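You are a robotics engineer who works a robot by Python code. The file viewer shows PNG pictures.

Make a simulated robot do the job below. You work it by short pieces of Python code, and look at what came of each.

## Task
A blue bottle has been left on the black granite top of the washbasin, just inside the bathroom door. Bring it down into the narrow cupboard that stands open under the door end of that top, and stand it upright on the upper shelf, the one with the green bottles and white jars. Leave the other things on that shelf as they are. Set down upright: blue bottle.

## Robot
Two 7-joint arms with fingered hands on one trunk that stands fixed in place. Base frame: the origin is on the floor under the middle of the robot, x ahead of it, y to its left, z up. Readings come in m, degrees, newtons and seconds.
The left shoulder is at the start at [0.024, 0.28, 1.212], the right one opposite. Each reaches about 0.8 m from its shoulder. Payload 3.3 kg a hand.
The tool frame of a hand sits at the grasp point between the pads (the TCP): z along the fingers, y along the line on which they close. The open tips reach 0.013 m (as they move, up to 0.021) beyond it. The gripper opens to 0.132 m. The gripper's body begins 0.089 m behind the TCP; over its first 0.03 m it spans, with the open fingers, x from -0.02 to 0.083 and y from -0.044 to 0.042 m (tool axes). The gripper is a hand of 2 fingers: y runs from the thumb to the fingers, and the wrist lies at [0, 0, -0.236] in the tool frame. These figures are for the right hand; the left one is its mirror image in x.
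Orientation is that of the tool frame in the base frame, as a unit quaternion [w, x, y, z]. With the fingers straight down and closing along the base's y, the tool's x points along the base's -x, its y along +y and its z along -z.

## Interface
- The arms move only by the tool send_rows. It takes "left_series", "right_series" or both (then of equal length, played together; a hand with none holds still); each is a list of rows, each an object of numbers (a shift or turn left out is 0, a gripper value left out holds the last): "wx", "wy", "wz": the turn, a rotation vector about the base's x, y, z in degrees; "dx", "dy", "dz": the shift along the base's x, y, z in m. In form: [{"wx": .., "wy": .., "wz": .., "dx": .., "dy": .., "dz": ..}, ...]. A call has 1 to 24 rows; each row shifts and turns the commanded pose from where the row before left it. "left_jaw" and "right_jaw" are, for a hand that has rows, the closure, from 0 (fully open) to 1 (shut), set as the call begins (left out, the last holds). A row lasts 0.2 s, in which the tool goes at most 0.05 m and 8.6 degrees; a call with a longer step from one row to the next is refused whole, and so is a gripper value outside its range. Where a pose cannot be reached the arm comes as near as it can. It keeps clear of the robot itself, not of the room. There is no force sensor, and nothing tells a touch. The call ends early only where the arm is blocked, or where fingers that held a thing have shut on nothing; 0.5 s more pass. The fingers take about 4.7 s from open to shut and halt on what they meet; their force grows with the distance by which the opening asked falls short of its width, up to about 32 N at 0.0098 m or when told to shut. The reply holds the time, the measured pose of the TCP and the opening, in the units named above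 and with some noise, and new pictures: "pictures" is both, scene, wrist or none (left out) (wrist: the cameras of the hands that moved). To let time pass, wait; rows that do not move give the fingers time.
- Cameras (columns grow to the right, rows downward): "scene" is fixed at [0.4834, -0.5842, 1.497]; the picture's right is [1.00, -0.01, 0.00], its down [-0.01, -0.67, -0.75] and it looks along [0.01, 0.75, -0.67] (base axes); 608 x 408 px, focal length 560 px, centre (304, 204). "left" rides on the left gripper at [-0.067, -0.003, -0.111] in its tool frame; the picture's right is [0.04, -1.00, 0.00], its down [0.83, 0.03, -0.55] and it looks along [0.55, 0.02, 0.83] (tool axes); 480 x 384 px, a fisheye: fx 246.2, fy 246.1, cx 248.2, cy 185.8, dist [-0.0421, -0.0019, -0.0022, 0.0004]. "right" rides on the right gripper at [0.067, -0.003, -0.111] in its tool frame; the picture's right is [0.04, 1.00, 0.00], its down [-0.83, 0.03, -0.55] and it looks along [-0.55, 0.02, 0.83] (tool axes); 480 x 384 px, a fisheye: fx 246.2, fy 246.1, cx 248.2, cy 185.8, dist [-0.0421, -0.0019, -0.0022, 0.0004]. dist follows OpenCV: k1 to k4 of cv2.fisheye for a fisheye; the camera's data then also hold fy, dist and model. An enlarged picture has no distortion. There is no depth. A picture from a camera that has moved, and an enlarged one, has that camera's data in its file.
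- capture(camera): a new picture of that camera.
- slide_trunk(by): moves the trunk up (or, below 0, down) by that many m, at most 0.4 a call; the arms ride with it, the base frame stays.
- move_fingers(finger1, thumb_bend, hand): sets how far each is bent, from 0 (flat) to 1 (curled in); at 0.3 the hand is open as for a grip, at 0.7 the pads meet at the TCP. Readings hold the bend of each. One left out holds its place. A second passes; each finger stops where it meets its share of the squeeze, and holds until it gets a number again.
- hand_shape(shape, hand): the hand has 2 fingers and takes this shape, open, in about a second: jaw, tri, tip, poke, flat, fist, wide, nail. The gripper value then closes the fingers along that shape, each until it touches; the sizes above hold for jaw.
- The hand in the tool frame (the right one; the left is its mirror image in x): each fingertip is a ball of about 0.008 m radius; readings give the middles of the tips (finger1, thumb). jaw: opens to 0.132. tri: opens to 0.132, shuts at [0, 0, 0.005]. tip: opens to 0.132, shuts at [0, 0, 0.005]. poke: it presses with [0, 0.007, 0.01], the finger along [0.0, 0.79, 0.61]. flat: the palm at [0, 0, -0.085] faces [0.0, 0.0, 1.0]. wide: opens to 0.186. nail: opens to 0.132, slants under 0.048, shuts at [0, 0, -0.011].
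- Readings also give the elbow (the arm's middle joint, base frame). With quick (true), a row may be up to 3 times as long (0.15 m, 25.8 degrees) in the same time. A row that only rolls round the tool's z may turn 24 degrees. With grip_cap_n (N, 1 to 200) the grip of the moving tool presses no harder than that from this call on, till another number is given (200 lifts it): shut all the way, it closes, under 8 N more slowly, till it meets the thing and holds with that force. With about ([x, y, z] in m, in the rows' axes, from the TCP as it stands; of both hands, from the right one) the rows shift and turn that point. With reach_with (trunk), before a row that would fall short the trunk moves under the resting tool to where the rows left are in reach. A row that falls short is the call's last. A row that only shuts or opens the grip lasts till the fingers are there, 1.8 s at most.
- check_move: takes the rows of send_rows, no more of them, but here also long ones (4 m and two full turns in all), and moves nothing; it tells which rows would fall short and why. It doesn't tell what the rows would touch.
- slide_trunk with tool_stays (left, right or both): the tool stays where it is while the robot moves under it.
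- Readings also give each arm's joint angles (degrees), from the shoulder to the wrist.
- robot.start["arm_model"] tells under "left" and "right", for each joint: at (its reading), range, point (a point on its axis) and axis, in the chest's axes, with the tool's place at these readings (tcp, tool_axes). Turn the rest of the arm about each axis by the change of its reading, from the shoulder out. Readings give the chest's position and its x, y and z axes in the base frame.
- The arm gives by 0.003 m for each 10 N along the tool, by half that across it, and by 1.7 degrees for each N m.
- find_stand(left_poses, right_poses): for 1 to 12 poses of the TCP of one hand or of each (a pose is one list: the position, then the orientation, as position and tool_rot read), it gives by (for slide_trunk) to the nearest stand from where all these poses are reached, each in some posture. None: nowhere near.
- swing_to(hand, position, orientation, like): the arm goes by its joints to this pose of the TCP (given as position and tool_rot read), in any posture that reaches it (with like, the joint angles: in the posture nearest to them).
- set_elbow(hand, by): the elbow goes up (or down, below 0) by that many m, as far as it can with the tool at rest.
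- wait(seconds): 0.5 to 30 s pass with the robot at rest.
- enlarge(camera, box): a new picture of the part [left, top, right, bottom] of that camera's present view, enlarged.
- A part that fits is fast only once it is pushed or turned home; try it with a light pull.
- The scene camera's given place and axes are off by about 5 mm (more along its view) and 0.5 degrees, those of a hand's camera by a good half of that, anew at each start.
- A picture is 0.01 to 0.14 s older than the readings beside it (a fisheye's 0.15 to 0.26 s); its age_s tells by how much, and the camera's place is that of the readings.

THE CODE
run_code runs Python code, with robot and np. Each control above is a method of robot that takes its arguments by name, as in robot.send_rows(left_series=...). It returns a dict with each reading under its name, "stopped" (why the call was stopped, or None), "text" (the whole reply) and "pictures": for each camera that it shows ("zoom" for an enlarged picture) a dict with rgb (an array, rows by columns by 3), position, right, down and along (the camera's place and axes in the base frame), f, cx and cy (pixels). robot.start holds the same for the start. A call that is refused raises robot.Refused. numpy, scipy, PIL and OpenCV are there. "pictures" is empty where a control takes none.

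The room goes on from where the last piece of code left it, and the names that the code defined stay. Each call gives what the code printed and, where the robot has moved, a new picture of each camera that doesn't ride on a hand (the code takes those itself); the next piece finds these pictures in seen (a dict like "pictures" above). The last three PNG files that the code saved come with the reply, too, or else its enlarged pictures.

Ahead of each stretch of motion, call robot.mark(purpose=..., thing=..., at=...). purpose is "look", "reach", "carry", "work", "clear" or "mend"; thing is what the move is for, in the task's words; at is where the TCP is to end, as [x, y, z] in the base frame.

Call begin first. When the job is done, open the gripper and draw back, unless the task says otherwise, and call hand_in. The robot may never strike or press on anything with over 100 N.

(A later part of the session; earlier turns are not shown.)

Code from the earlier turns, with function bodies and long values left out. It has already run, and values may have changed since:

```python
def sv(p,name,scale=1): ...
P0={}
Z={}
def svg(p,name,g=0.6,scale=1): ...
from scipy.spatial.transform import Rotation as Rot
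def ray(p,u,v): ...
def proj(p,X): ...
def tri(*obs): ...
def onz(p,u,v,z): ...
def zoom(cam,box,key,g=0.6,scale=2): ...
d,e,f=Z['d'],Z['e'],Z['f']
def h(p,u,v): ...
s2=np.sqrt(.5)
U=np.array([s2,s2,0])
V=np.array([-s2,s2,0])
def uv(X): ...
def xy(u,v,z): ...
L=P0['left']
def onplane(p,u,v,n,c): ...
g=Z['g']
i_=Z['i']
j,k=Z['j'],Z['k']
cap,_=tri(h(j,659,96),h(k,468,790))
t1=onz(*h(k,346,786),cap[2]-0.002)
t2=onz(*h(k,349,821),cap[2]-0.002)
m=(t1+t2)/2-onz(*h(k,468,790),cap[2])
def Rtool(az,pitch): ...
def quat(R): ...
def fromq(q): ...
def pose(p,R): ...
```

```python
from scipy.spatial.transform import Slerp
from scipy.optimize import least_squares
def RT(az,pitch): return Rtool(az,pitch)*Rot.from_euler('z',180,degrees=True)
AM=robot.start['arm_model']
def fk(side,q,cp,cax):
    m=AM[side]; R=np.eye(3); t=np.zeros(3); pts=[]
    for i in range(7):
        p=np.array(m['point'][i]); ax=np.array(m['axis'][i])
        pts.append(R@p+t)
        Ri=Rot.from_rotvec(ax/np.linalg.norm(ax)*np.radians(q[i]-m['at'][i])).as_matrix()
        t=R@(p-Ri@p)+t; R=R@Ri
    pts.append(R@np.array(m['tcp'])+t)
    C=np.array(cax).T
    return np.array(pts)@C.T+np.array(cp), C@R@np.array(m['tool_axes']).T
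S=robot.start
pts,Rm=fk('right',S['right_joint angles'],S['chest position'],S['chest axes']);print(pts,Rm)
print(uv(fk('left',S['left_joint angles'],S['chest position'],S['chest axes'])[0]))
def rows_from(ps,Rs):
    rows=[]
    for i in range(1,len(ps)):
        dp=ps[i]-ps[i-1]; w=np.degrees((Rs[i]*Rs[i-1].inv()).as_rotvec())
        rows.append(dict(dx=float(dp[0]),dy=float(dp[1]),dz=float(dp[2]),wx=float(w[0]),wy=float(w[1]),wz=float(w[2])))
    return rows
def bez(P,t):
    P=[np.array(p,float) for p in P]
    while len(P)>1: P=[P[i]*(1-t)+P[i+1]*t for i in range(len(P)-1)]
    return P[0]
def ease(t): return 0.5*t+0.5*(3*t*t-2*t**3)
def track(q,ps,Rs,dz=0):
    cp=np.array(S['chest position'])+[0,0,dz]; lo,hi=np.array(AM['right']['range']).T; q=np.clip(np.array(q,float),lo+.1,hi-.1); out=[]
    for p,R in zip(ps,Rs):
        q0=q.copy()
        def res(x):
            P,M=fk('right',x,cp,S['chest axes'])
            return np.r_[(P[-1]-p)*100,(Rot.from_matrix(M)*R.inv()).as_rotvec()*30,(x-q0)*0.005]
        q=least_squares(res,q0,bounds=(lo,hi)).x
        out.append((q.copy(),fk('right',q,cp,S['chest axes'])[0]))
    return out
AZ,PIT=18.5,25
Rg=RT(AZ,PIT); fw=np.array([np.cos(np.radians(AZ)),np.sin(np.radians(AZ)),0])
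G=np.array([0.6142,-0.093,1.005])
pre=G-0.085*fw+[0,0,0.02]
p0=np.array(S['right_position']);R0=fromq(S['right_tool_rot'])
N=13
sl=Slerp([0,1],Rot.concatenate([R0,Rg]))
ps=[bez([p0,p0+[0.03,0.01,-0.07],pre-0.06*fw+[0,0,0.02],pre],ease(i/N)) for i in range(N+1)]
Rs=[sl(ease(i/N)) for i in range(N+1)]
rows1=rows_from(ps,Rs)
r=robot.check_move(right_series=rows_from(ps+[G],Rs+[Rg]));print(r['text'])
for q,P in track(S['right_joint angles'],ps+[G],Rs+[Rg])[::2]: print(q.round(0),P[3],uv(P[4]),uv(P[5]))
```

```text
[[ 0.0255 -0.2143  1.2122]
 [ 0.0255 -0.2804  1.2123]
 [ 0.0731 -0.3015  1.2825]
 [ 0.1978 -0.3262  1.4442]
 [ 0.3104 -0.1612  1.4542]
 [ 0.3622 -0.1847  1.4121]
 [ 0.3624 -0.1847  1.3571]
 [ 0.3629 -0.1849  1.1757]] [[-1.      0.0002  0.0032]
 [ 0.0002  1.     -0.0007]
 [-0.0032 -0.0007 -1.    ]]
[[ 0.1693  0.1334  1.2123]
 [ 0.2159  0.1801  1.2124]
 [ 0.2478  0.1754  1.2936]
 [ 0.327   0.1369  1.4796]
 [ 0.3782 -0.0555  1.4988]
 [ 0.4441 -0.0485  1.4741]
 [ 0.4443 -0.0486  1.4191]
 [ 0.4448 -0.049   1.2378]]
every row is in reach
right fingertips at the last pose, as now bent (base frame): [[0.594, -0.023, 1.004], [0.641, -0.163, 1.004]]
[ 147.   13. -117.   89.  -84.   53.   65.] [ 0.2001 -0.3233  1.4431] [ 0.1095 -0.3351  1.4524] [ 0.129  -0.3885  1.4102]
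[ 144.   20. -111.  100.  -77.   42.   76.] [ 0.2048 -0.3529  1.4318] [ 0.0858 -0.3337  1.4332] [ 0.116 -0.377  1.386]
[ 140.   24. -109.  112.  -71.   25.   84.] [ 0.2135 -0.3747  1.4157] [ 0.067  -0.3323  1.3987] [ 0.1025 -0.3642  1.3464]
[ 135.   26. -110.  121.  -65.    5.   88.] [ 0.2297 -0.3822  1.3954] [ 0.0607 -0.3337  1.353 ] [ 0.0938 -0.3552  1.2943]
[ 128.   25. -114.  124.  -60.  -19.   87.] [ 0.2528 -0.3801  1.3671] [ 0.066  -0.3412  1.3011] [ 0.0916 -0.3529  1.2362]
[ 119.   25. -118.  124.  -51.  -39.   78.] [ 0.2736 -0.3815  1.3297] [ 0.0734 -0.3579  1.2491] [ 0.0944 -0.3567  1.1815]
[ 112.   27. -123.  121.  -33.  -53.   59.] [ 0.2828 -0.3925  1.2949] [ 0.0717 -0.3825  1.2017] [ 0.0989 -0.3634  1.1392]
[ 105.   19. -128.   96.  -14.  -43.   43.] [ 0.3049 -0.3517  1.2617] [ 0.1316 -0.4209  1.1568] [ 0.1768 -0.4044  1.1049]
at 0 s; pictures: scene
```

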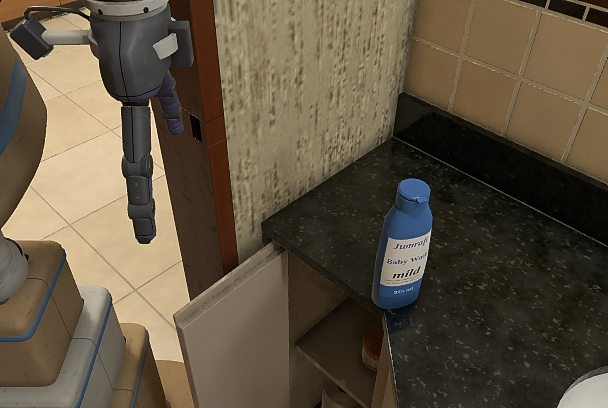

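```python
lp0=np.array(S['left_position']);lR0=fromq(S['left_tool_rot'])
lps=[lp0+0.07*V*ease(i/N) for i in range(N+1)]
lrows=rows_from(lps,[lR0]*(N+1))
print(robot.check_move(left_series=lrows,right_series=rows1)['text'])
out=xy(0.255,-0.40,1.03);Ro=RT(48,PIT)
sl2=Slerp([0,1],Rot.concatenate([Rg,Ro]))
ps2=[bez([G,G+[0,0,0.035],(G+out)/2+[0,0,0.015],out],i/8) for i in range(9)];Rs2=[sl2(i/8) for i in range(9)]
print(robot.check_move(right_series=rows_from(ps+ps2,Rs+Rs2))['text'])
T=track(S['right_joint angles'],ps+ps2,Rs+Rs2)
for q,P in T[-9::2]: print(q.round(0),uv(P[3]),uv(P[4]),uv(P[5]))
T2=track(T[-1][0],[xy(u,-0.38,0.69) for u in np.linspace(0.26,0.46,5)],[Ro]*5,-0.33)
for q,P in T2: print(q.round(0),uv(P[3]),uv(P[4]),uv(P[5]),uv(P[7]))
```

```text
left hand would fall short: row 9, 10, 11, 12 (row 9: joint 1, 3, 5 at its end (1 is at the shoulder); short by 0.004 m and 0.0 degrees; another posture of the arm reaches the last pose; with reach_with the robot looks for a place from which the rows are in reach)
left fingertips at the last pose, as now bent (base frame): [[0.301, 0.404, 1.231], [0.301, 0.255, 1.231]]
right fingertips at the last pose, as now bent (base frame): [[0.513, -0.05, 1.024], [0.56, -0.19, 1.024]]
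every row is in reach
right fingertips at the last pose, as now bent (base frame): [[0.41, -0.051, 1.029], [0.52, -0.15, 1.029]]
[ 105.   19. -128.   96.  -14.  -43.   43.] [-0.0331 -0.4643  1.2617] [ 0.1316 -0.4209  1.1568] [ 0.1768 -0.4044  1.1049]
[ 109.   24. -130.  100.   -6.  -36.   35.] [-0.0597 -0.475   1.2766] [ 0.1058 -0.4394  1.1699] [ 0.1564 -0.4212  1.1239]
[ 111.   30. -133.  108.    0.  -32.   27.] [-0.092  -0.4861  1.283 ] [ 0.0699 -0.4478  1.172 ] [ 0.1233 -0.4251  1.1315]
[ 113.   37. -135.  117.    6.  -28.   17.] [-0.1284 -0.4957  1.2819] [ 0.0283 -0.4483  1.1671] [ 0.0831 -0.4203  1.132 ]
[ 113.   45. -138.  126.   10.  -24.    6.] [-0.1669 -0.5016  1.2756] [-0.0144 -0.443   1.1601] [ 0.0411 -0.4111  1.1299]
[ 110.   42. -137.  127.   12.  -29.    5.] [-0.1498 -0.5019  0.9378] [-0.0068 -0.4283  0.8189] [ 0.046  -0.3911  0.7899] [ 0.26 -0.38  0.69]
[ 109.   33. -133.  117.    9.  -28.   13.] [-0.1032 -0.4924  0.941 ] [ 0.0442 -0.4262  0.823 ] [ 0.096  -0.3911  0.7899] [ 0.31 -0.38  0.69]
[ 107.   25. -130.  106.    5.  -25.   19.] [-0.0621 -0.478   0.9385] [ 0.0933 -0.422   0.8256] [ 0.146  -0.3911  0.7899] [ 0.36 -0.38  0.69]
[ 104.   17. -127.   94.    3.  -20.   23.] [-0.0244 -0.4592  0.9306] [ 0.1409 -0.4163  0.8265] [ 0.196  -0.3911  0.7899] [ 0.41 -0.38  0.69]
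[ 101.    8. -125.   78.    0.  -13.   25.] [ 0.0115 -0.4345  0.9171] [ 0.1874 -0.409   0.8254] [ 0.246  -0.3911  0.7899] [ 0.46 -0.38  0.69]
at 0 s; pictures: scene
```

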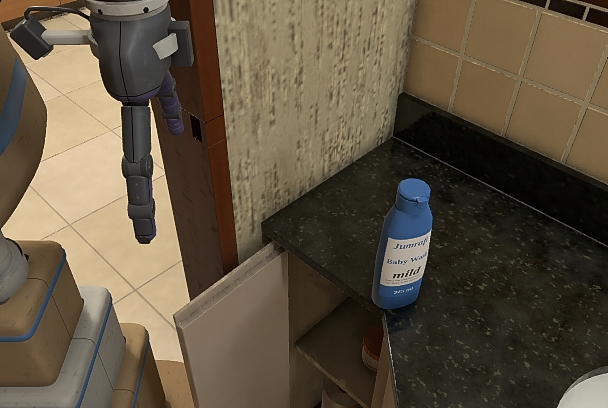

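```python
for dv,du,dz in [(0.06,0,-0.02),(0.06,0,-0.04),(0.06,0.015,-0.02),(0.06,0,-0.06),(0.05,0.01,-0.02)]:
    lps=[lp0+(dv*V+du*U)*ease(i/N)+np.array([0,0,dz])*ease(i/N)**2 for i in range(N+1)]
    print(dv,du,dz,robot.check_move(left_series=rows_from(lps,[lR0]*(N+1)),right_series=rows1)['text'].split('\n')[0])
```

```text
0.06 0 -0.02 every row is in reach
0.06 0 -0.04 every row is in reach
0.06 0.015 -0.02 every row is in reach
0.06 0 -0.06 every row is in reach
0.05 0.01 -0.02 every row is in reach
at 0 s; pictures: scene
```

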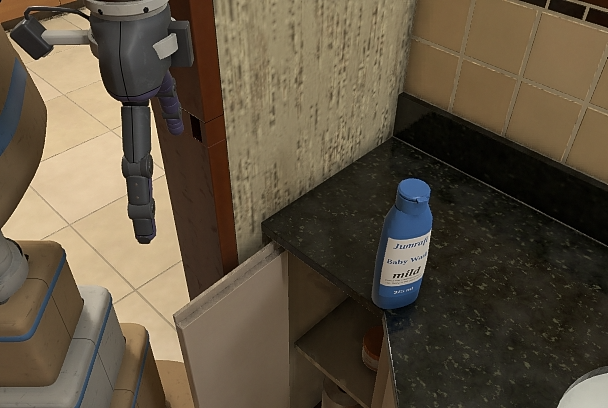

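```python
lps=[lp0+(0.06*V)*ease(i/N)+np.array([0,0,-0.03])*ease(i/N)**2 for i in range(N+1)]
lrows=rows_from(lps,[lR0]*(N+1))
print(max(np.linalg.norm([r['wx'],r['wy'],r['wz']]) for r in rows1),max(np.linalg.norm([r['dx'],r['dy'],r['dz']]) for r in rows1))
robot.mark(purpose='reach',thing='blue bottle',at=[float(x) for x in G])
r=robot.send_rows(left_series=lrows,right_series=rows1,right_jaw=0.38)
print(r['text']); last=r
P1={c:robot.capture(camera=c)['pictures'][c] for c in ['left','right']}
svg(P1['left'],'l1.png',0.8,2);svg(P1['right'],'r1.png',0.7,2)
```

```text
6.474300760071415 0.024402494404180356
t: 4.0
left_position: [0.3081, 0.3217, 1.2059]
left_tool_rot: [-0.001, 0.0, 1.0, 0.0]
left_finger_gap: 0.132
left_shape: jaw
left_bend: [0.3, 0.3]
left_fingertips: [[0.0003, 0.0745, 0.004], [-0.0003, -0.0749, 0.0055]]
left_joint angles: [170.7, 27.1, -142.4, 103.9, -79.3, 61.6, -130.9]
left_elbow: [0.0945, 0.3993, 1.4693]
right_position: [0.5325, -0.121, 1.0259]
right_tool_rot: [0.531, -0.135, 0.832, 0.086]
right_finger_gap: 0.0809
right_shape: jaw
right_bend: [0.45, 0.46]
right_fingertips: [[0.0002, 0.0492, 0.0054], [-0.0002, -0.0493, 0.005]]
right_joint angles: [109.7, 29.0, -124.7, 120.8, -23.5, -56.6, 48.8]
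right_elbow: [0.2856, -0.4028, 1.2804]
left joints allow a turn about the tool's z of: [40.0, -300.0]
right joints allow a turn about the tool's z of: [260.0, -240.0]
trunk travel left (down, up): [-0.494, 0.267]
chest position: [0.0092, 0.0001, 1.2115]
chest axes: [[0.9997, 0.0, -0.0244], [0.0, 1.0, -0.0003], [0.0244, 0.0003, 0.9997]]
at 4 s; pictures: scene, l1.png, r1.png
```

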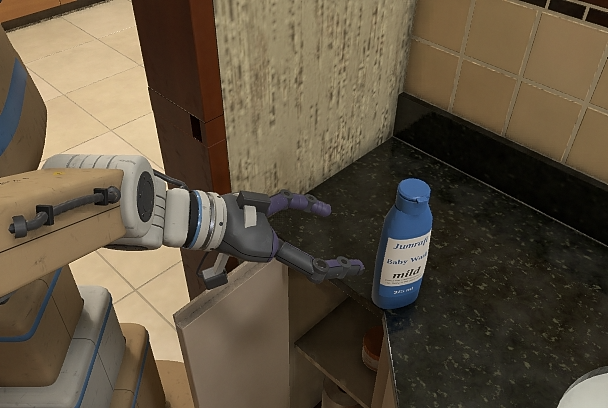

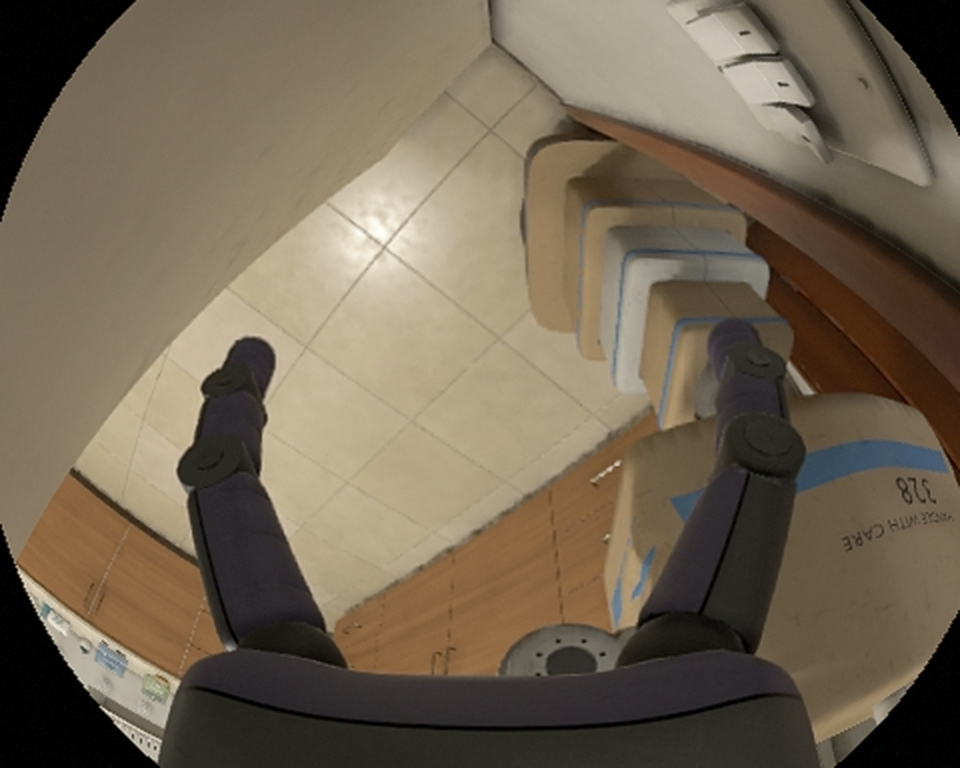

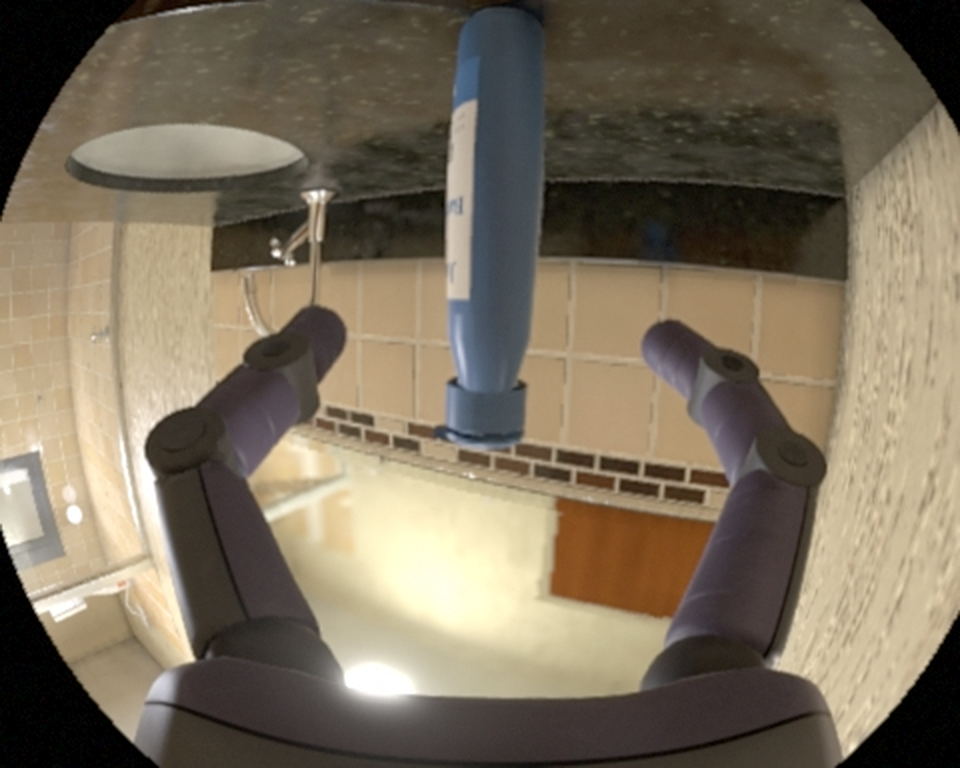

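```python
R1=P1['right']
print('label TL',tri(h(k,353,443),h(R1,470,299)),tri(h(j,518,367),h(R1,470,299)))
print('label BL',tri(h(k,302,181),h(R1,478,98)),tri(h(j,471,621),h(R1,478,98)))
print(proj(R1,[[0.6142,-0.093,z] for z in [0.884,0.95,1.005,1.08]])*2+.5)
print('switch dot',uv(tri(h(L,611,128),h(P1['left'],743,33))[0]),uv(tri(h(L,698,238),h(P1['left'],826,162))[0]))
zoom('right',[170,0,330,235],'m',0.7)
zoom('scene',[290,170,450,320],'n',0.7)
Rc=fromq(last['right_tool_rot']);pc=np.array(last['right_position'])
tips=Rc.apply(last['right_fingertips'])+pc;print(tips,proj(Z['n'],tips)*2+.5,proj(R1,tips)*2+.5)
```

```text
label TL (array([ 0.5948, -0.1088,  1.0138]), [0.0005, 0.0005]) (array([ 0.59  , -0.1094,  1.015 ]), [0.0017, 0.0017])
label BL (array([ 0.5944, -0.1094,  0.929 ]), [0.0005, 0.0005]) (array([ 0.5862, -0.1119,  0.9332]), [0.0005, 0.0005])
[[503.6628  39.9926]
 [498.6077 159.8266]
 [493.8878 279.5743]
 [487.8338 445.5506]]
switch dot [ 0.454  -0.1163  1.164 ] [ 0.3992 -0.1127  1.1679]
[[ 0.5215 -0.0728  1.0234]
 [ 0.5525 -0.1663  1.024 ]] [[395.1889 236.5071]
 [566.0909 542.2958]] [[663.3022 343.2483]
 [320.0753 333.0359]]
at 4 s; pictures: zm.png, zn.png
```

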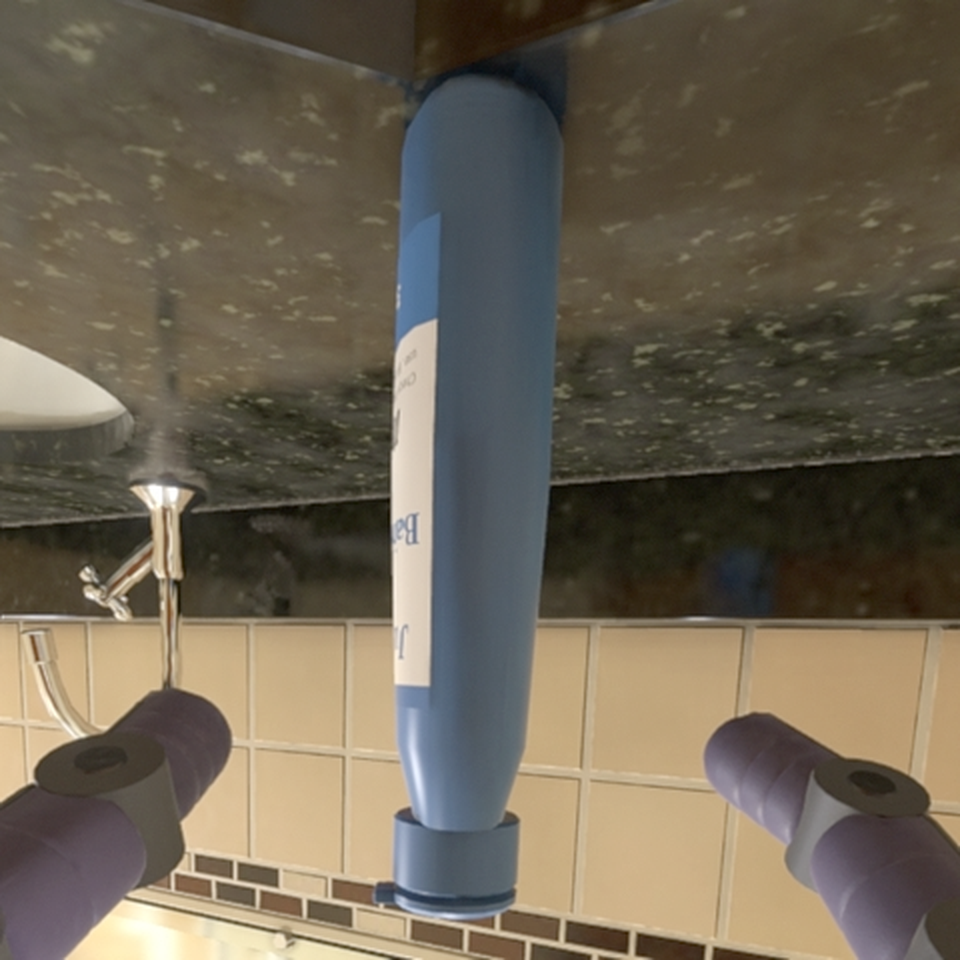

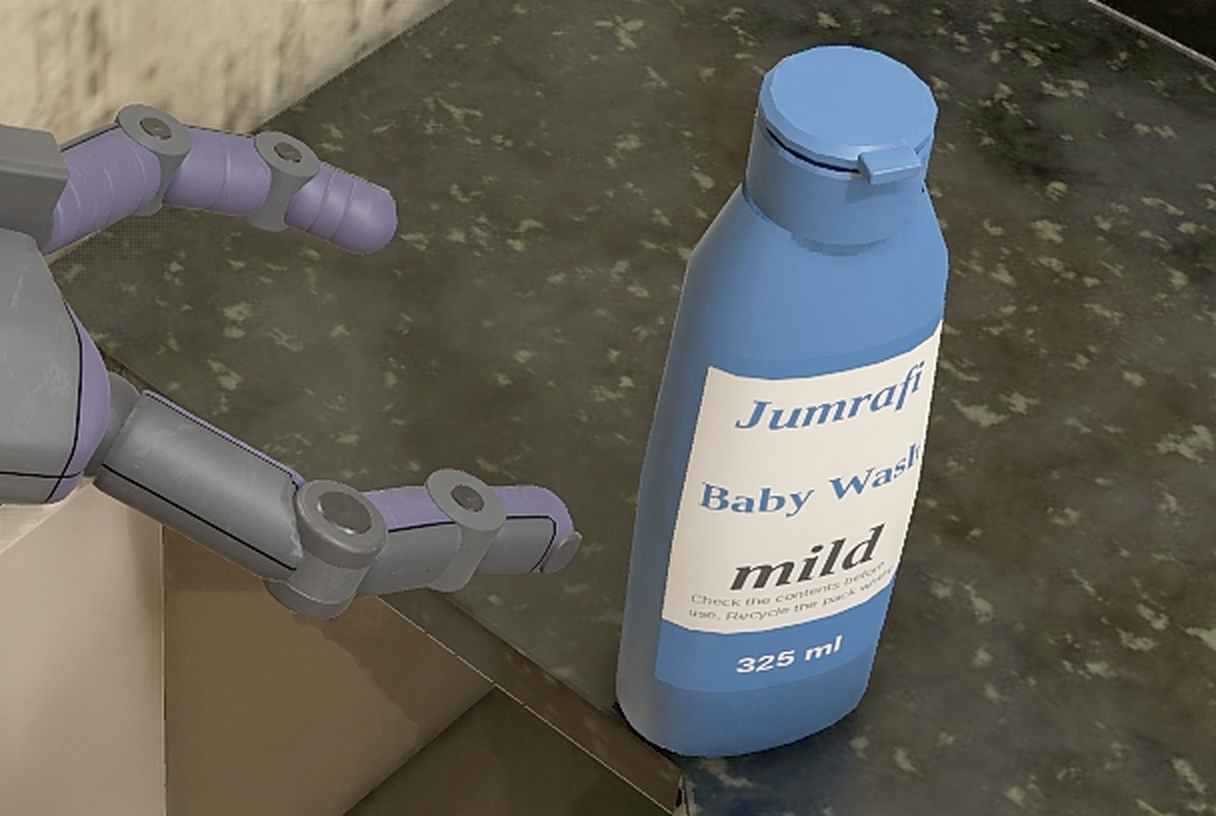

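```python
m_,n_=Z['m'],Z['n']
def isscene(p): return np.allclose(p['position'],P0['scene']['position'])
def corr(p,x):
    B=np.stack([p['right'],p['down'],p['along']],1)
    xx=x[:6] if isscene(p) else x[6:12]
    B2=B@Rot.from_rotvec(xx[3:]).as_matrix()
    q=dict(p);q['position']=np.array(p['position'])+B@xx[:3];q['right'],q['down'],q['along']=B2.T
    return q
OBS={
'cap':[h(j,659,96),h(k,468,790)],
'lTL':[h(j,518,367),h(k,353,443),h(m_,430,687)],
'lBL':[h(j,471,621),h(k,302,181),h(m_,438,319)],
'bBL':[h(j,464,680),h(k,293,124),h(m_,441,212)],
'tabL':[h(j,679,174),h(k,346,786),h(m_,375,902)],
'cc_top':[h(d,532,55),h(e,808,410)],
'cc_bot':[h(d,532,90),h(e,782,388)],
'ci_top':[h(d,1038,420),h(e,133,874),h(m_,414,90)],
'shelfFL':[h(d,667,549),h(e,455,284)],
'doorI':[h(d,208,492),h(f,878,122)],
'doorO':[h(d,167,434),h(f,920,88)],
'jar':[h(d,1018,540),h(e,371,611)],
}
FIX=[(tips[0],h(n_,366,220)),(tips[1],h(n_,540,525)),(tips[0],h(R1,664,343)),(tips[1],h(R1,323,332))]
def bundle():
    names=list(OBS); X0=np.array([tri(*OBS[n])[0] for n in names])
    def res(x):
        out=[x[:3]/[.004,.004,.007],x[3:6]/np.radians(.4),x[6:9]/.0025,x[9:12]/np.radians(.3)]
        for i,n in enumerate(names):
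            X=x[12+3*i:15+3*i]
            for p,u,v in OBS[n]:
                o,dd=ray(corr(p,x),u,v); dist=np.linalg.norm(X-o); out.append(np.cross(X-o,dd)/np.hypot(0.0007,dist*0.0015))
        for X,(p,u,v) in FIX:
            o,dd=ray(corr(p,x),u,v); out.append(np.cross(X-o,dd)/0.0012)
        return np.concatenate(out)
    s=least_squares(res,np.r_[np.zeros(12),X0.ravel()])
    return s.x[:12],{n:s.x[12+3*i:15+3*i] for i,n in enumerate(names)},s.cost
cx,PT,cost=bundle();print(cx,cost)
for n,X in PT.items(): print(n,X,uv(X))
```

```text
[ 0.0006  0.0046  0.0053  0.0017  0.0083 -0.0011  0.0001  0.0002 -0.0013
  0.0004 -0.0062 -0.0018] 4.480978691148547
cap [ 0.6201 -0.0936  1.077 ] [ 0.3723 -0.5047  1.077 ]
lTL [ 0.5947 -0.1105  1.0144] [ 0.3424 -0.4987  1.0144]
lBL [ 0.5929 -0.1118  0.9303] [ 0.3402 -0.4983  0.9303]
bBL [ 0.5932 -0.1117  0.9076] [ 0.3405 -0.4984  0.9076]
tabL [ 0.6201 -0.1175  1.077 ] [ 0.3554 -0.5216  1.077 ]
cc_top [0.4301 0.06   0.8761] [ 0.3465 -0.2617  0.8761]
cc_bot [0.4297 0.0611 0.8569] [ 0.347  -0.2606  0.8569]
ci_top [ 0.603  -0.1163  0.8777] [ 0.3442 -0.5086  0.8777]
shelfFL [0.4803 0.0623 0.5454] [ 0.3837 -0.2956  0.5454]
doorI [ 0.3228 -0.1055  0.8265] [ 0.1537 -0.3029  0.8265]
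doorO [ 0.3102 -0.095   0.8456] [ 0.1522 -0.2865  0.8456]
jar [0.6449 0.045  0.5766] [ 0.4878 -0.4242  0.5766]
at 4 s; pictures: none, as the robot has not moved
```

```python
B0=np.array([0.6198,-0.094,0.877])
G=B0+[0,0,0.120]-0.0035*fw
cmd_p,cmd_R=pre.copy(),Rg
n=6
ps=[bez([cmd_p,G-0.04*fw+[0,0,0.004],G],ease(i/n)) for i in range(n+1)]
robot.mark(purpose='reach',thing='blue bottle',at=[float(x) for x in G])
r=robot.send_rows(right_series=rows_from(ps,[Rg]*(n+1)),right_jaw=0.5);cmd_p=G.copy()
print(r['right_position'],r['right_finger_gap'],r['stopped'],G)
r=robot.send_rows(right_series=[{}],right_jaw=1.0,grip_cap_n=25,pictures='wrist');print(r['text']);last=r
R2=r['pictures']['right'];svg(R2,'r2.png',0.7,2)
zoom('scene',[290,170,450,320],'o',0.7);
```

```text
[0.6157, -0.0955, 0.9976] 0.0649 None [ 0.6165 -0.0951  0.997 ]
t: 8.0
left_position: [0.3084, 0.322, 1.2058]
left_tool_rot: [-0.001, 0.0, 1.0, 0.0]
left_finger_gap: 0.132
left_shape: jaw
left_bend: [0.3, 0.3]
left_fingertips: [[0.0003, 0.0745, 0.004], [-0.0003, -0.0749, 0.0055]]
left_joint angles: [170.7, 27.2, -142.3, 104.1, -79.3, 61.5, -130.7]
left_elbow: [0.0939, 0.3987, 1.4714]
right_position: [0.616, -0.095, 0.9971]
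right_tool_rot: [0.531, -0.134, 0.832, 0.085]
right_finger_gap: 0.0318
right_shape: jaw
right_bend: [0.61, 0.61]
right_fingertips: [[-0.0001, 0.0233, 0.0034], [-0.0005, -0.0196, 0.004]]
right_joint angles: [100.0, 22.0, -121.9, 95.7, -13.4, -44.1, 36.1]
right_elbow: [0.3014, -0.3689, 1.2419]
right joints allow a turn about the tool's z of: [260.0, -230.0]
trunk travel left (down, up): [-0.494, 0.267]
chest position: [0.0076, 0.0006, 1.2118]
chest axes: [[0.9997, 0.0, -0.0248], [0.0, 1.0, -0.0005], [0.0248, 0.0005, 0.9997]]
at 8 s; pictures: scene, r2.png, zo.png
```

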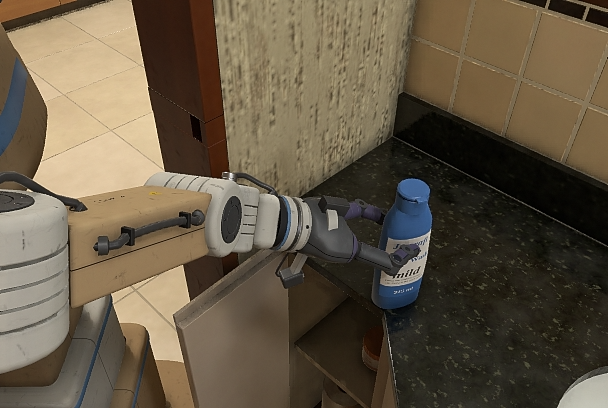

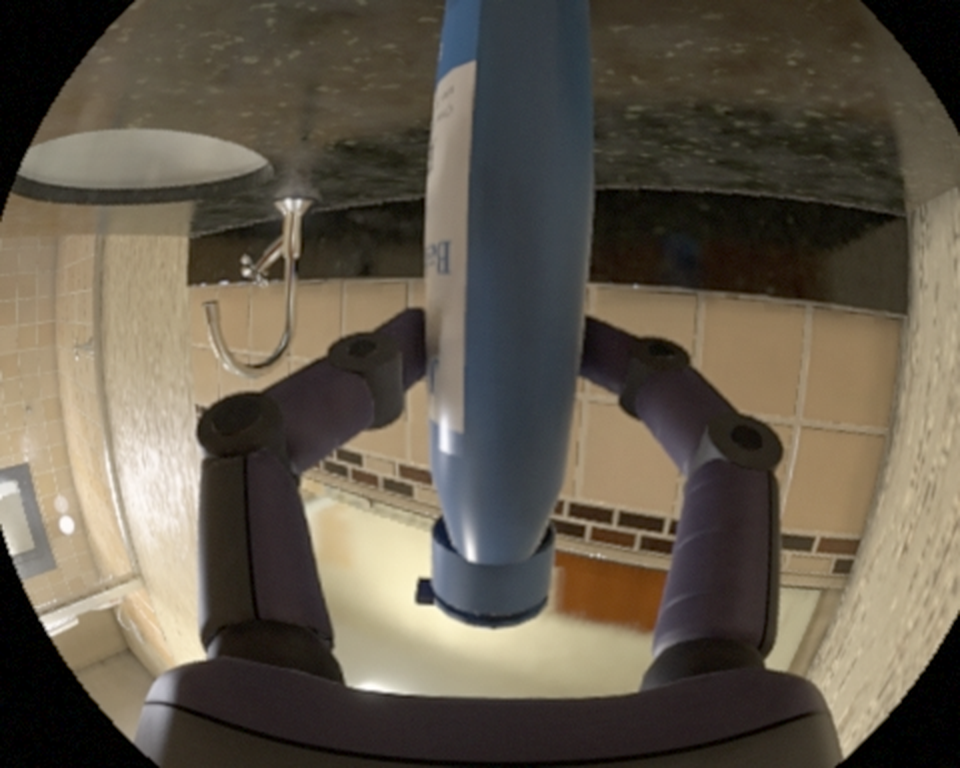

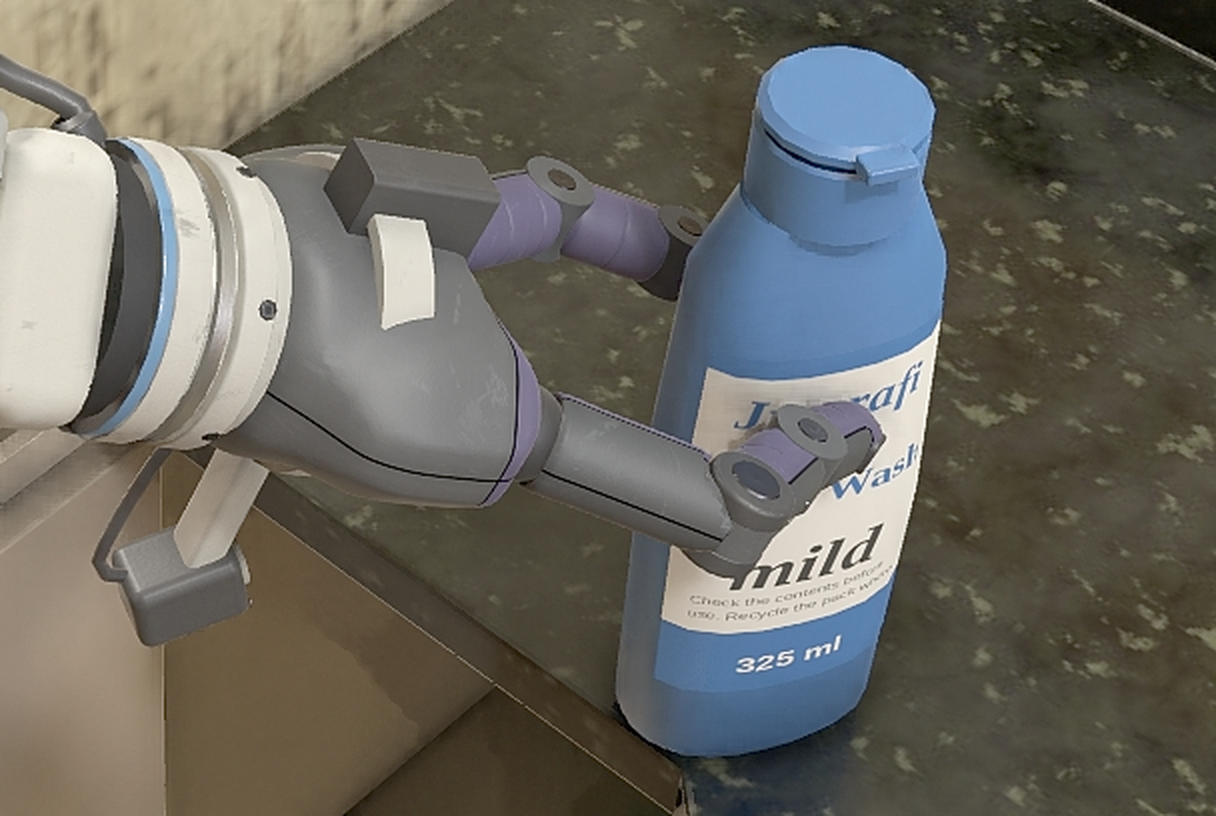

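```python
Gm=np.array(last['right_position'])
out=xy(0.272,-0.402,1.008);Ro=RT(50,PIT)
sl2=Slerp([0,1],Rot.concatenate([Rg,Ro]))
n=12
ts=[ease(i/n) for i in range(n+1)]
ps2=[bez([G,G+[0,0,0.05],out+[0.02,0,0.025],out],t) for t in ts];Rs2=[sl2(3*t*t-2*t**3) for t in ts]
rows2=rows_from(ps2,Rs2)
print(robot.check_move(right_series=rows2)['text'])
T=track(last['right_joint angles'],ps2,Rs2)
for q,P in T: print(q.round(0),uv(P[3]),uv(P[4]),uv(P[5]),uv(P[7]))
print(robot.find_stand(right_poses=[pose(xy(0.43,-0.367,0.66),RT(56,PIT)),pose(xy(0.272,-0.402,0.69),Ro)])['text'])
R0_=P0['right']
print('room door',[uv(onz(R0_,u/2,v/2,0.0)) for u,v in [(385,2),(330,55),(266,133),(207,158)]])
```

```text
every row is in reach
right fingertips at the last pose, as now bent (base frame): [[0.459, -0.075, 1.007], [0.492, -0.104, 1.007]]
[ 100.   21. -122.   94.  -13.  -43.   36.] [-0.0423 -0.473   1.2381] [ 0.1285 -0.4273  1.1446] [ 0.177  -0.4075  1.0969] [ 0.3687 -0.5032  0.997 ]
[ 100.   22. -121.   95.  -15.  -43.   37.] [-0.0445 -0.4737  1.2427] [ 0.1276 -0.4271  1.1521] [ 0.1759 -0.4077  1.1041] [ 0.368  -0.5025  1.0042]
[ 102.   23. -121.   97.  -15.  -42.   36.] [-0.0498 -0.4756  1.2485] [ 0.1231 -0.4278  1.16  ] [ 0.1716 -0.4083  1.1123] [ 0.3653 -0.4997  1.0124]
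[ 103.   25. -121.  100.  -14.  -41.   35.] [-0.0591 -0.4792  1.2547] [ 0.1136 -0.43    1.1666] [ 0.1627 -0.4095  1.1199] [ 0.3597 -0.4937  1.02  ]
[ 105.   28. -122.  103.  -11.  -39.   32.] [-0.0728 -0.4842  1.2597] [ 0.0989 -0.4338  1.1704] [ 0.1494 -0.4116  1.1259] [ 0.3509 -0.4844  1.026 ]
[ 106.   31. -124.  107.   -8.  -36.   27.] [-0.0897 -0.49    1.2621] [ 0.0807 -0.4388  1.1708] [ 0.1328 -0.4145  1.1295] [ 0.3392 -0.4721  1.0296]
[ 106.   35. -125.  110.   -4.  -33.   21.] [-0.1079 -0.4954  1.2617] [ 0.0613 -0.444   1.1684] [ 0.1152 -0.4179  1.1305] [ 0.3256 -0.4579  1.0306]
[ 106.   38. -126.  113.   -0.  -29.   16.] [-0.1249 -0.4997  1.2592] [ 0.0433 -0.4483  1.1639] [ 0.0986 -0.421   1.1291] [ 0.3117 -0.4432  1.0292]
[ 106.   41. -127.  116.    2.  -25.   11.] [-0.1389 -0.5027  1.2557] [ 0.0281 -0.4513  1.1583] [ 0.0845 -0.4233  1.1258] [ 0.2987 -0.4296  1.0259]
[ 105.   43. -128.  117.    4.  -22.    8.] [-0.149  -0.5045  1.2517] [ 0.0167 -0.4527  1.1522] [ 0.0737 -0.4243  1.1213] [ 0.2878 -0.4183  1.0214]
[ 105.   44. -129.  118.    5.  -21.    5.] [-0.1553 -0.5056  1.2479] [ 0.0087 -0.4528  1.1463] [ 0.066  -0.4239  1.1163] [ 0.2798 -0.41    1.0165]
[ 104.   45. -129.  119.    6.  -20.    3.] [-0.1585 -0.5063  1.2443] [ 0.0039 -0.4519  1.1409] [ 0.0612 -0.4224  1.1117] [ 0.2747 -0.4047  1.0118]
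[ 103.   45. -129.  120.    7.  -21.    2.] [-0.1596 -0.5067  1.2415] [ 0.0013 -0.4506  1.1367] [ 0.0586 -0.4206  1.1079] [ 0.272 -0.402  1.008]
by: -0.3
room door [array([-0.3014, -0.3686,  0.    ]), array([-0.3046, -0.5687,  0.    ]), array([-0.2999, -0.8489,  0.    ]), array([-0.4154, -1.0298,  0.    ])]
at 8 s; pictures: scene
```

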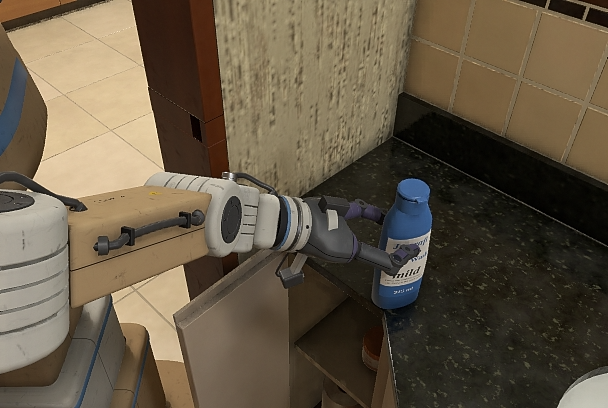

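```python
PL=xy(0.43,-0.367,0.665)
robot.mark(purpose='carry',thing='blue bottle',at=[float(x) for x in PL])
r=robot.send_rows(right_series=rows2,pictures='wrist');print(r['text']);last=r
cmd_p,cmd_R=out.copy(),Ro
R3=r['pictures']['right'];svg(R3,'r3.png',0.7,2)
zoom('scene',[150,150,420,340],'p',0.7);
```

```text
t: 10.8
left_position: [0.3084, 0.3212, 1.2059]
left_tool_rot: [-0.001, 0.0, 1.0, 0.0]
left_finger_gap: 0.132
left_shape: jaw
left_bend: [0.3, 0.3]
left_fingertips: [[0.0003, 0.0745, 0.004], [-0.0003, -0.0749, 0.0055]]
left_joint angles: [170.7, 27.1, -142.4, 103.9, -79.4, 61.6, -130.9]
left_elbow: [0.0972, 0.3945, 1.4739]
right_position: [0.4748, -0.0939, 1.009]
right_tool_rot: [0.486, -0.357, 0.765, 0.227]
right_finger_gap: 0.0317
right_shape: jaw
right_bend: [0.61, 0.62]
right_fingertips: [[-0.0001, 0.0233, 0.0034], [-0.0005, -0.0196, 0.004]]
right_joint angles: [99.9, 48.1, -122.9, 121.0, 2.1, -20.8, 0.5]
right_elbow: [0.2351, -0.4807, 1.2274]
right joints allow a turn about the tool's z of: [170.0, -170.0]
trunk travel left (down, up): [-0.494, 0.267]
chest position: [0.0085, -0.0007, 1.2102]
chest axes: [[0.9997, 0.0, -0.0246], [0.0, 1.0, 0.0002], [0.0246, -0.0002, 0.9997]]
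at 11 s; pictures: scene, r3.png, zp.png
```

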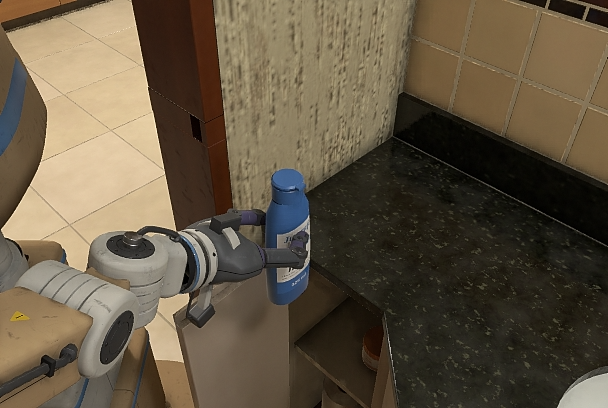

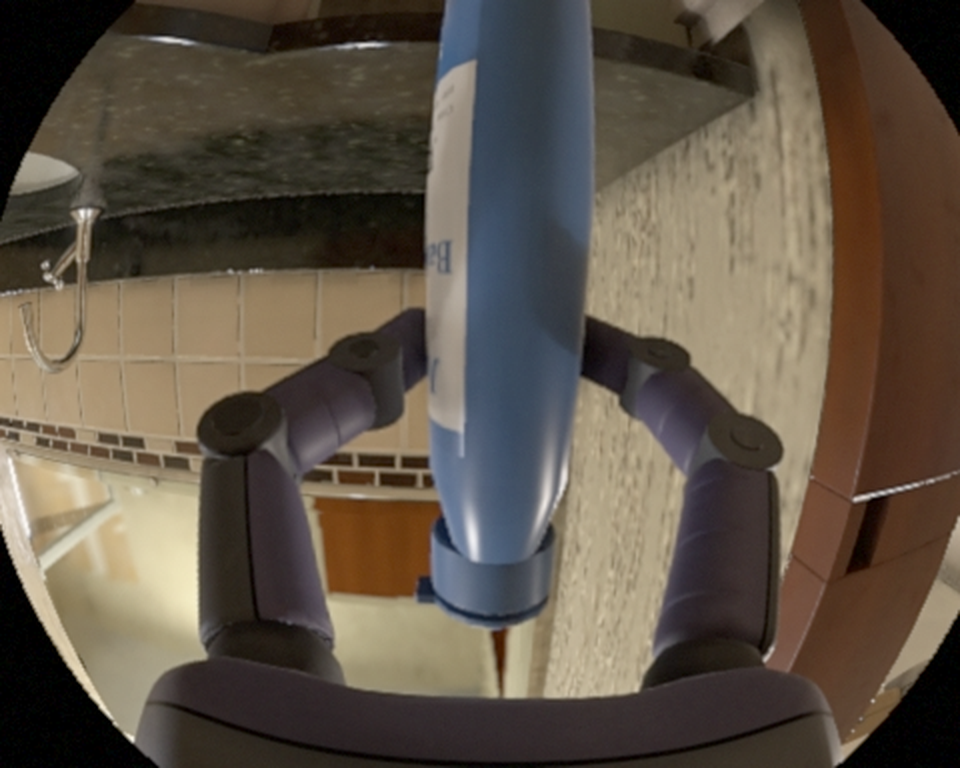

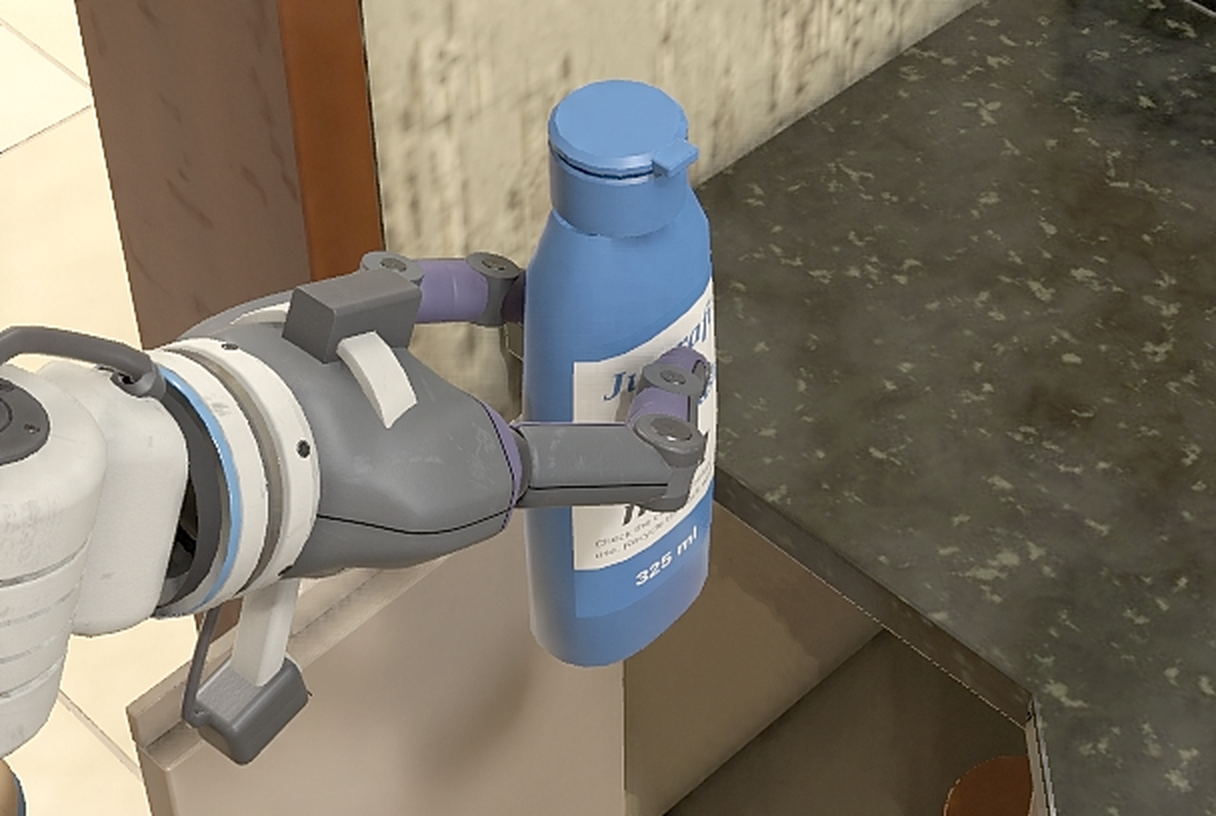

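```python
ic=corr(i_,cx)
print([onplane(*h(ic,u,v),np.array([0,1.,0]),0) for u,v in [(350,288),(262,430),(218,502)]])
R3c=corr(R3,cx)
print('corner',proj(R3c,[PT['cc_top'],PT['ci_top'],PT['cc_bot']])*2+.5)
print(uv(fk('right',last['right_joint angles'],last['chest position'],last['chest axes'])[0]))
print(uv(fk('left',last['left_joint angles'],last['chest position'],last['chest axes'])[0]))
```

```text
[array([0.0939, 0.    , 0.7902]), array([0.1283, 0.    , 0.6316]), array([ 0.1639, -0.    ,  0.4746])]
corner [[754.5843  98.9919]
 [271.7367  55.2263]
 [751.6085  71.0612]]
[[-0.1347 -0.1695  1.2106]
 [-0.1814 -0.2163  1.2105]
 [-0.1866 -0.3031  1.2193]
 [-0.1735 -0.5082  1.2272]
 [-0.0046 -0.4492  1.1379]
 [ 0.0528 -0.4188  1.1097]
 [ 0.1025 -0.4143  1.0865]
 [ 0.2662 -0.3997  1.0098]]
[[0.1682 0.1333 1.2107]
 [0.2148 0.18   1.2109]
 [0.253  0.1981 1.2873]
 [0.3478 0.2128 1.4694]
 [0.3793 0.0154 1.4773]
 [0.4415 0.011  1.4437]
 [0.4416 0.0109 1.3887]
 [0.442  0.0106 1.2075]]
at 11 s; pictures: none, as the robot has not moved
```

```python
r=robot.slide_trunk(by=-0.315);print(r['text']);last=r
R4=robot.capture(camera='right')['pictures']['right']
def svr(p,name,g=0.6,scale=2):
    q=dict(p);q['rgb']=p['rgb'][::-1,::-1].copy();svg(q,name,g,scale)
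svg(R4,'r4.png',0.6,2)
svg(robot.capture(camera='left')['pictures']['left'],'l4.png',0.8,1)
zoom('scene',[160,210,400,408],'q');
```

```text
t: 15.3
left_position: [0.3398, 0.3221, 0.8395]
left_tool_rot: [-0.088, 0.0, 0.996, 0.001]
left_finger_gap: 0.132
left_shape: jaw
left_bend: [0.3, 0.3]
left_fingertips: [[0.0003, 0.0745, 0.004], [-0.0003, -0.0749, 0.0055]]
left_joint angles: [170.1, 29.1, -138.7, 104.0, -83.9, 60.0, -132.0]
left_elbow: [0.1818, 0.4072, 1.1286]
right_position: [0.4761, -0.0943, 0.6941]
right_tool_rot: [0.486, -0.357, 0.765, 0.227]
right_finger_gap: 0.0317
right_shape: jaw
right_bend: [0.61, 0.62]
right_fingertips: [[-0.0001, 0.0233, 0.0034], [-0.0005, -0.0196, 0.004]]
right_joint angles: [70.9, 54.5, -69.2, 129.8, -27.3, -27.5, -6.9]
right_elbow: [0.23, -0.5045, 0.8055]
trunk travel left (down, up): [-0.179, 0.582]
chest position: [0.0479, 0.0004, 0.8973]
chest axes: [[0.9769, 0.0, -0.2135], [0.0, 1.0, 0.0002], [0.2135, -0.0002, 0.9769]]
the left hand was carried 0.031 m aside
at 15 s; pictures: scene, r4.png, l4.png, zq.png
```

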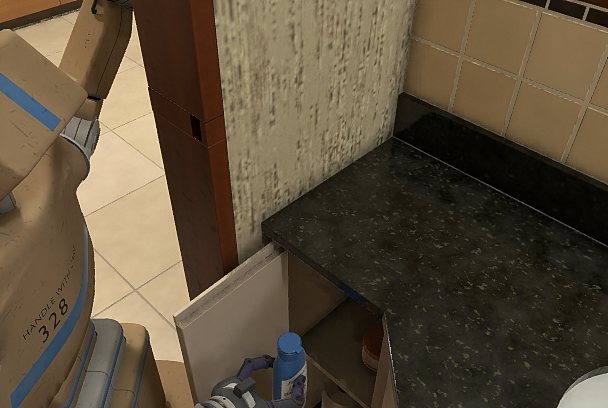

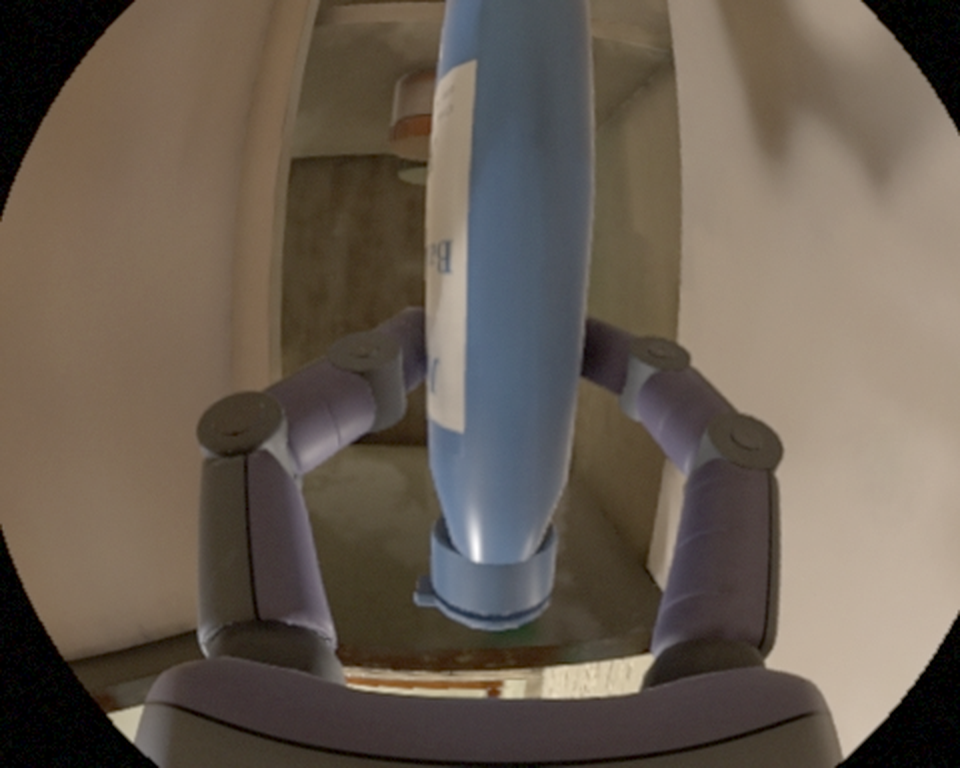

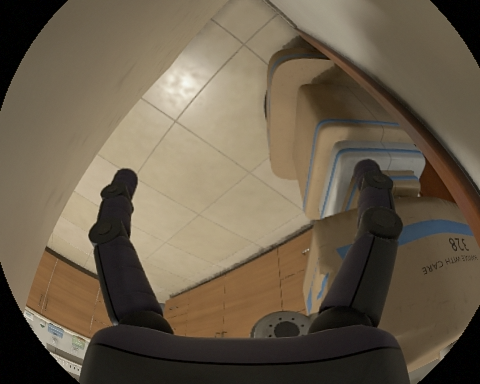

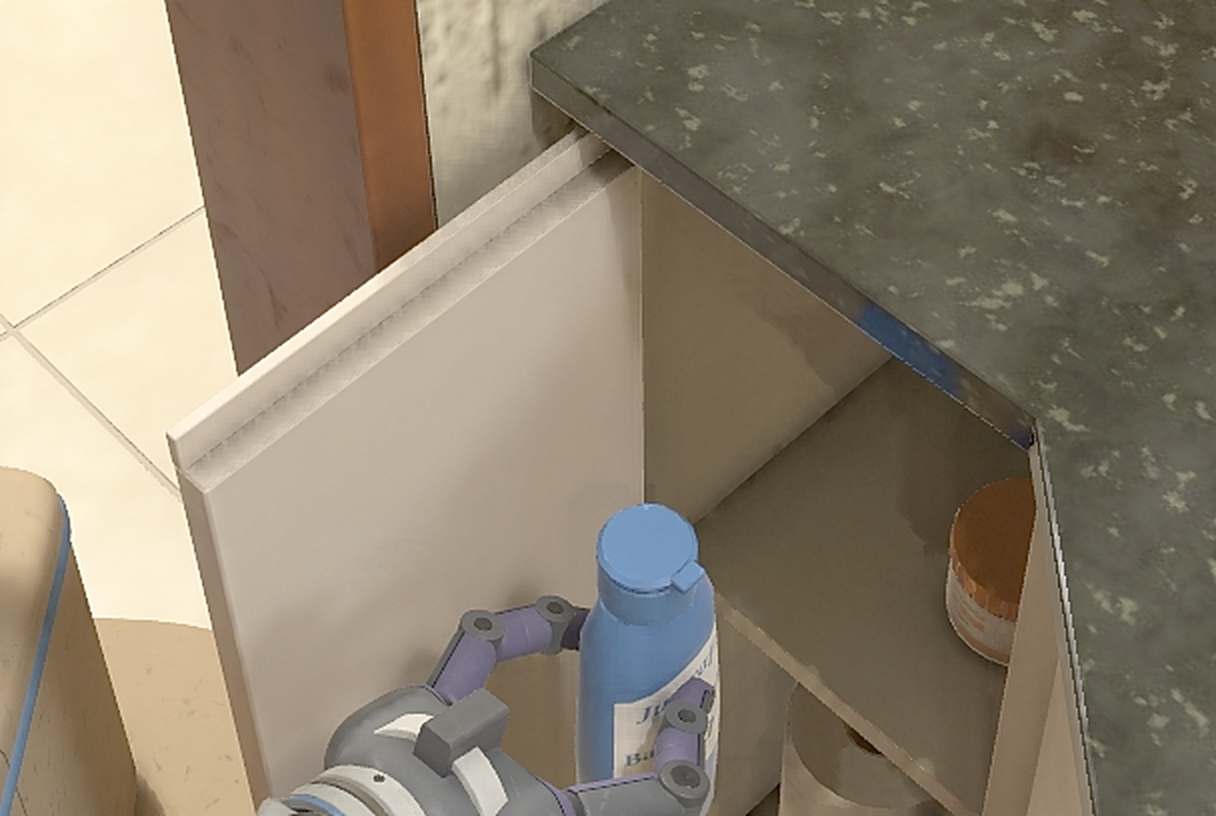

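```python
zoom('right',[130,0,240,110],'s',0.55)
zoom('right',[275,0,365,90],'t',0.55)
zoom('right',[120,0,370,350],'u',0.55);
```

```text
at 15 s; pictures: zs.png, zt.png, zu.png
```

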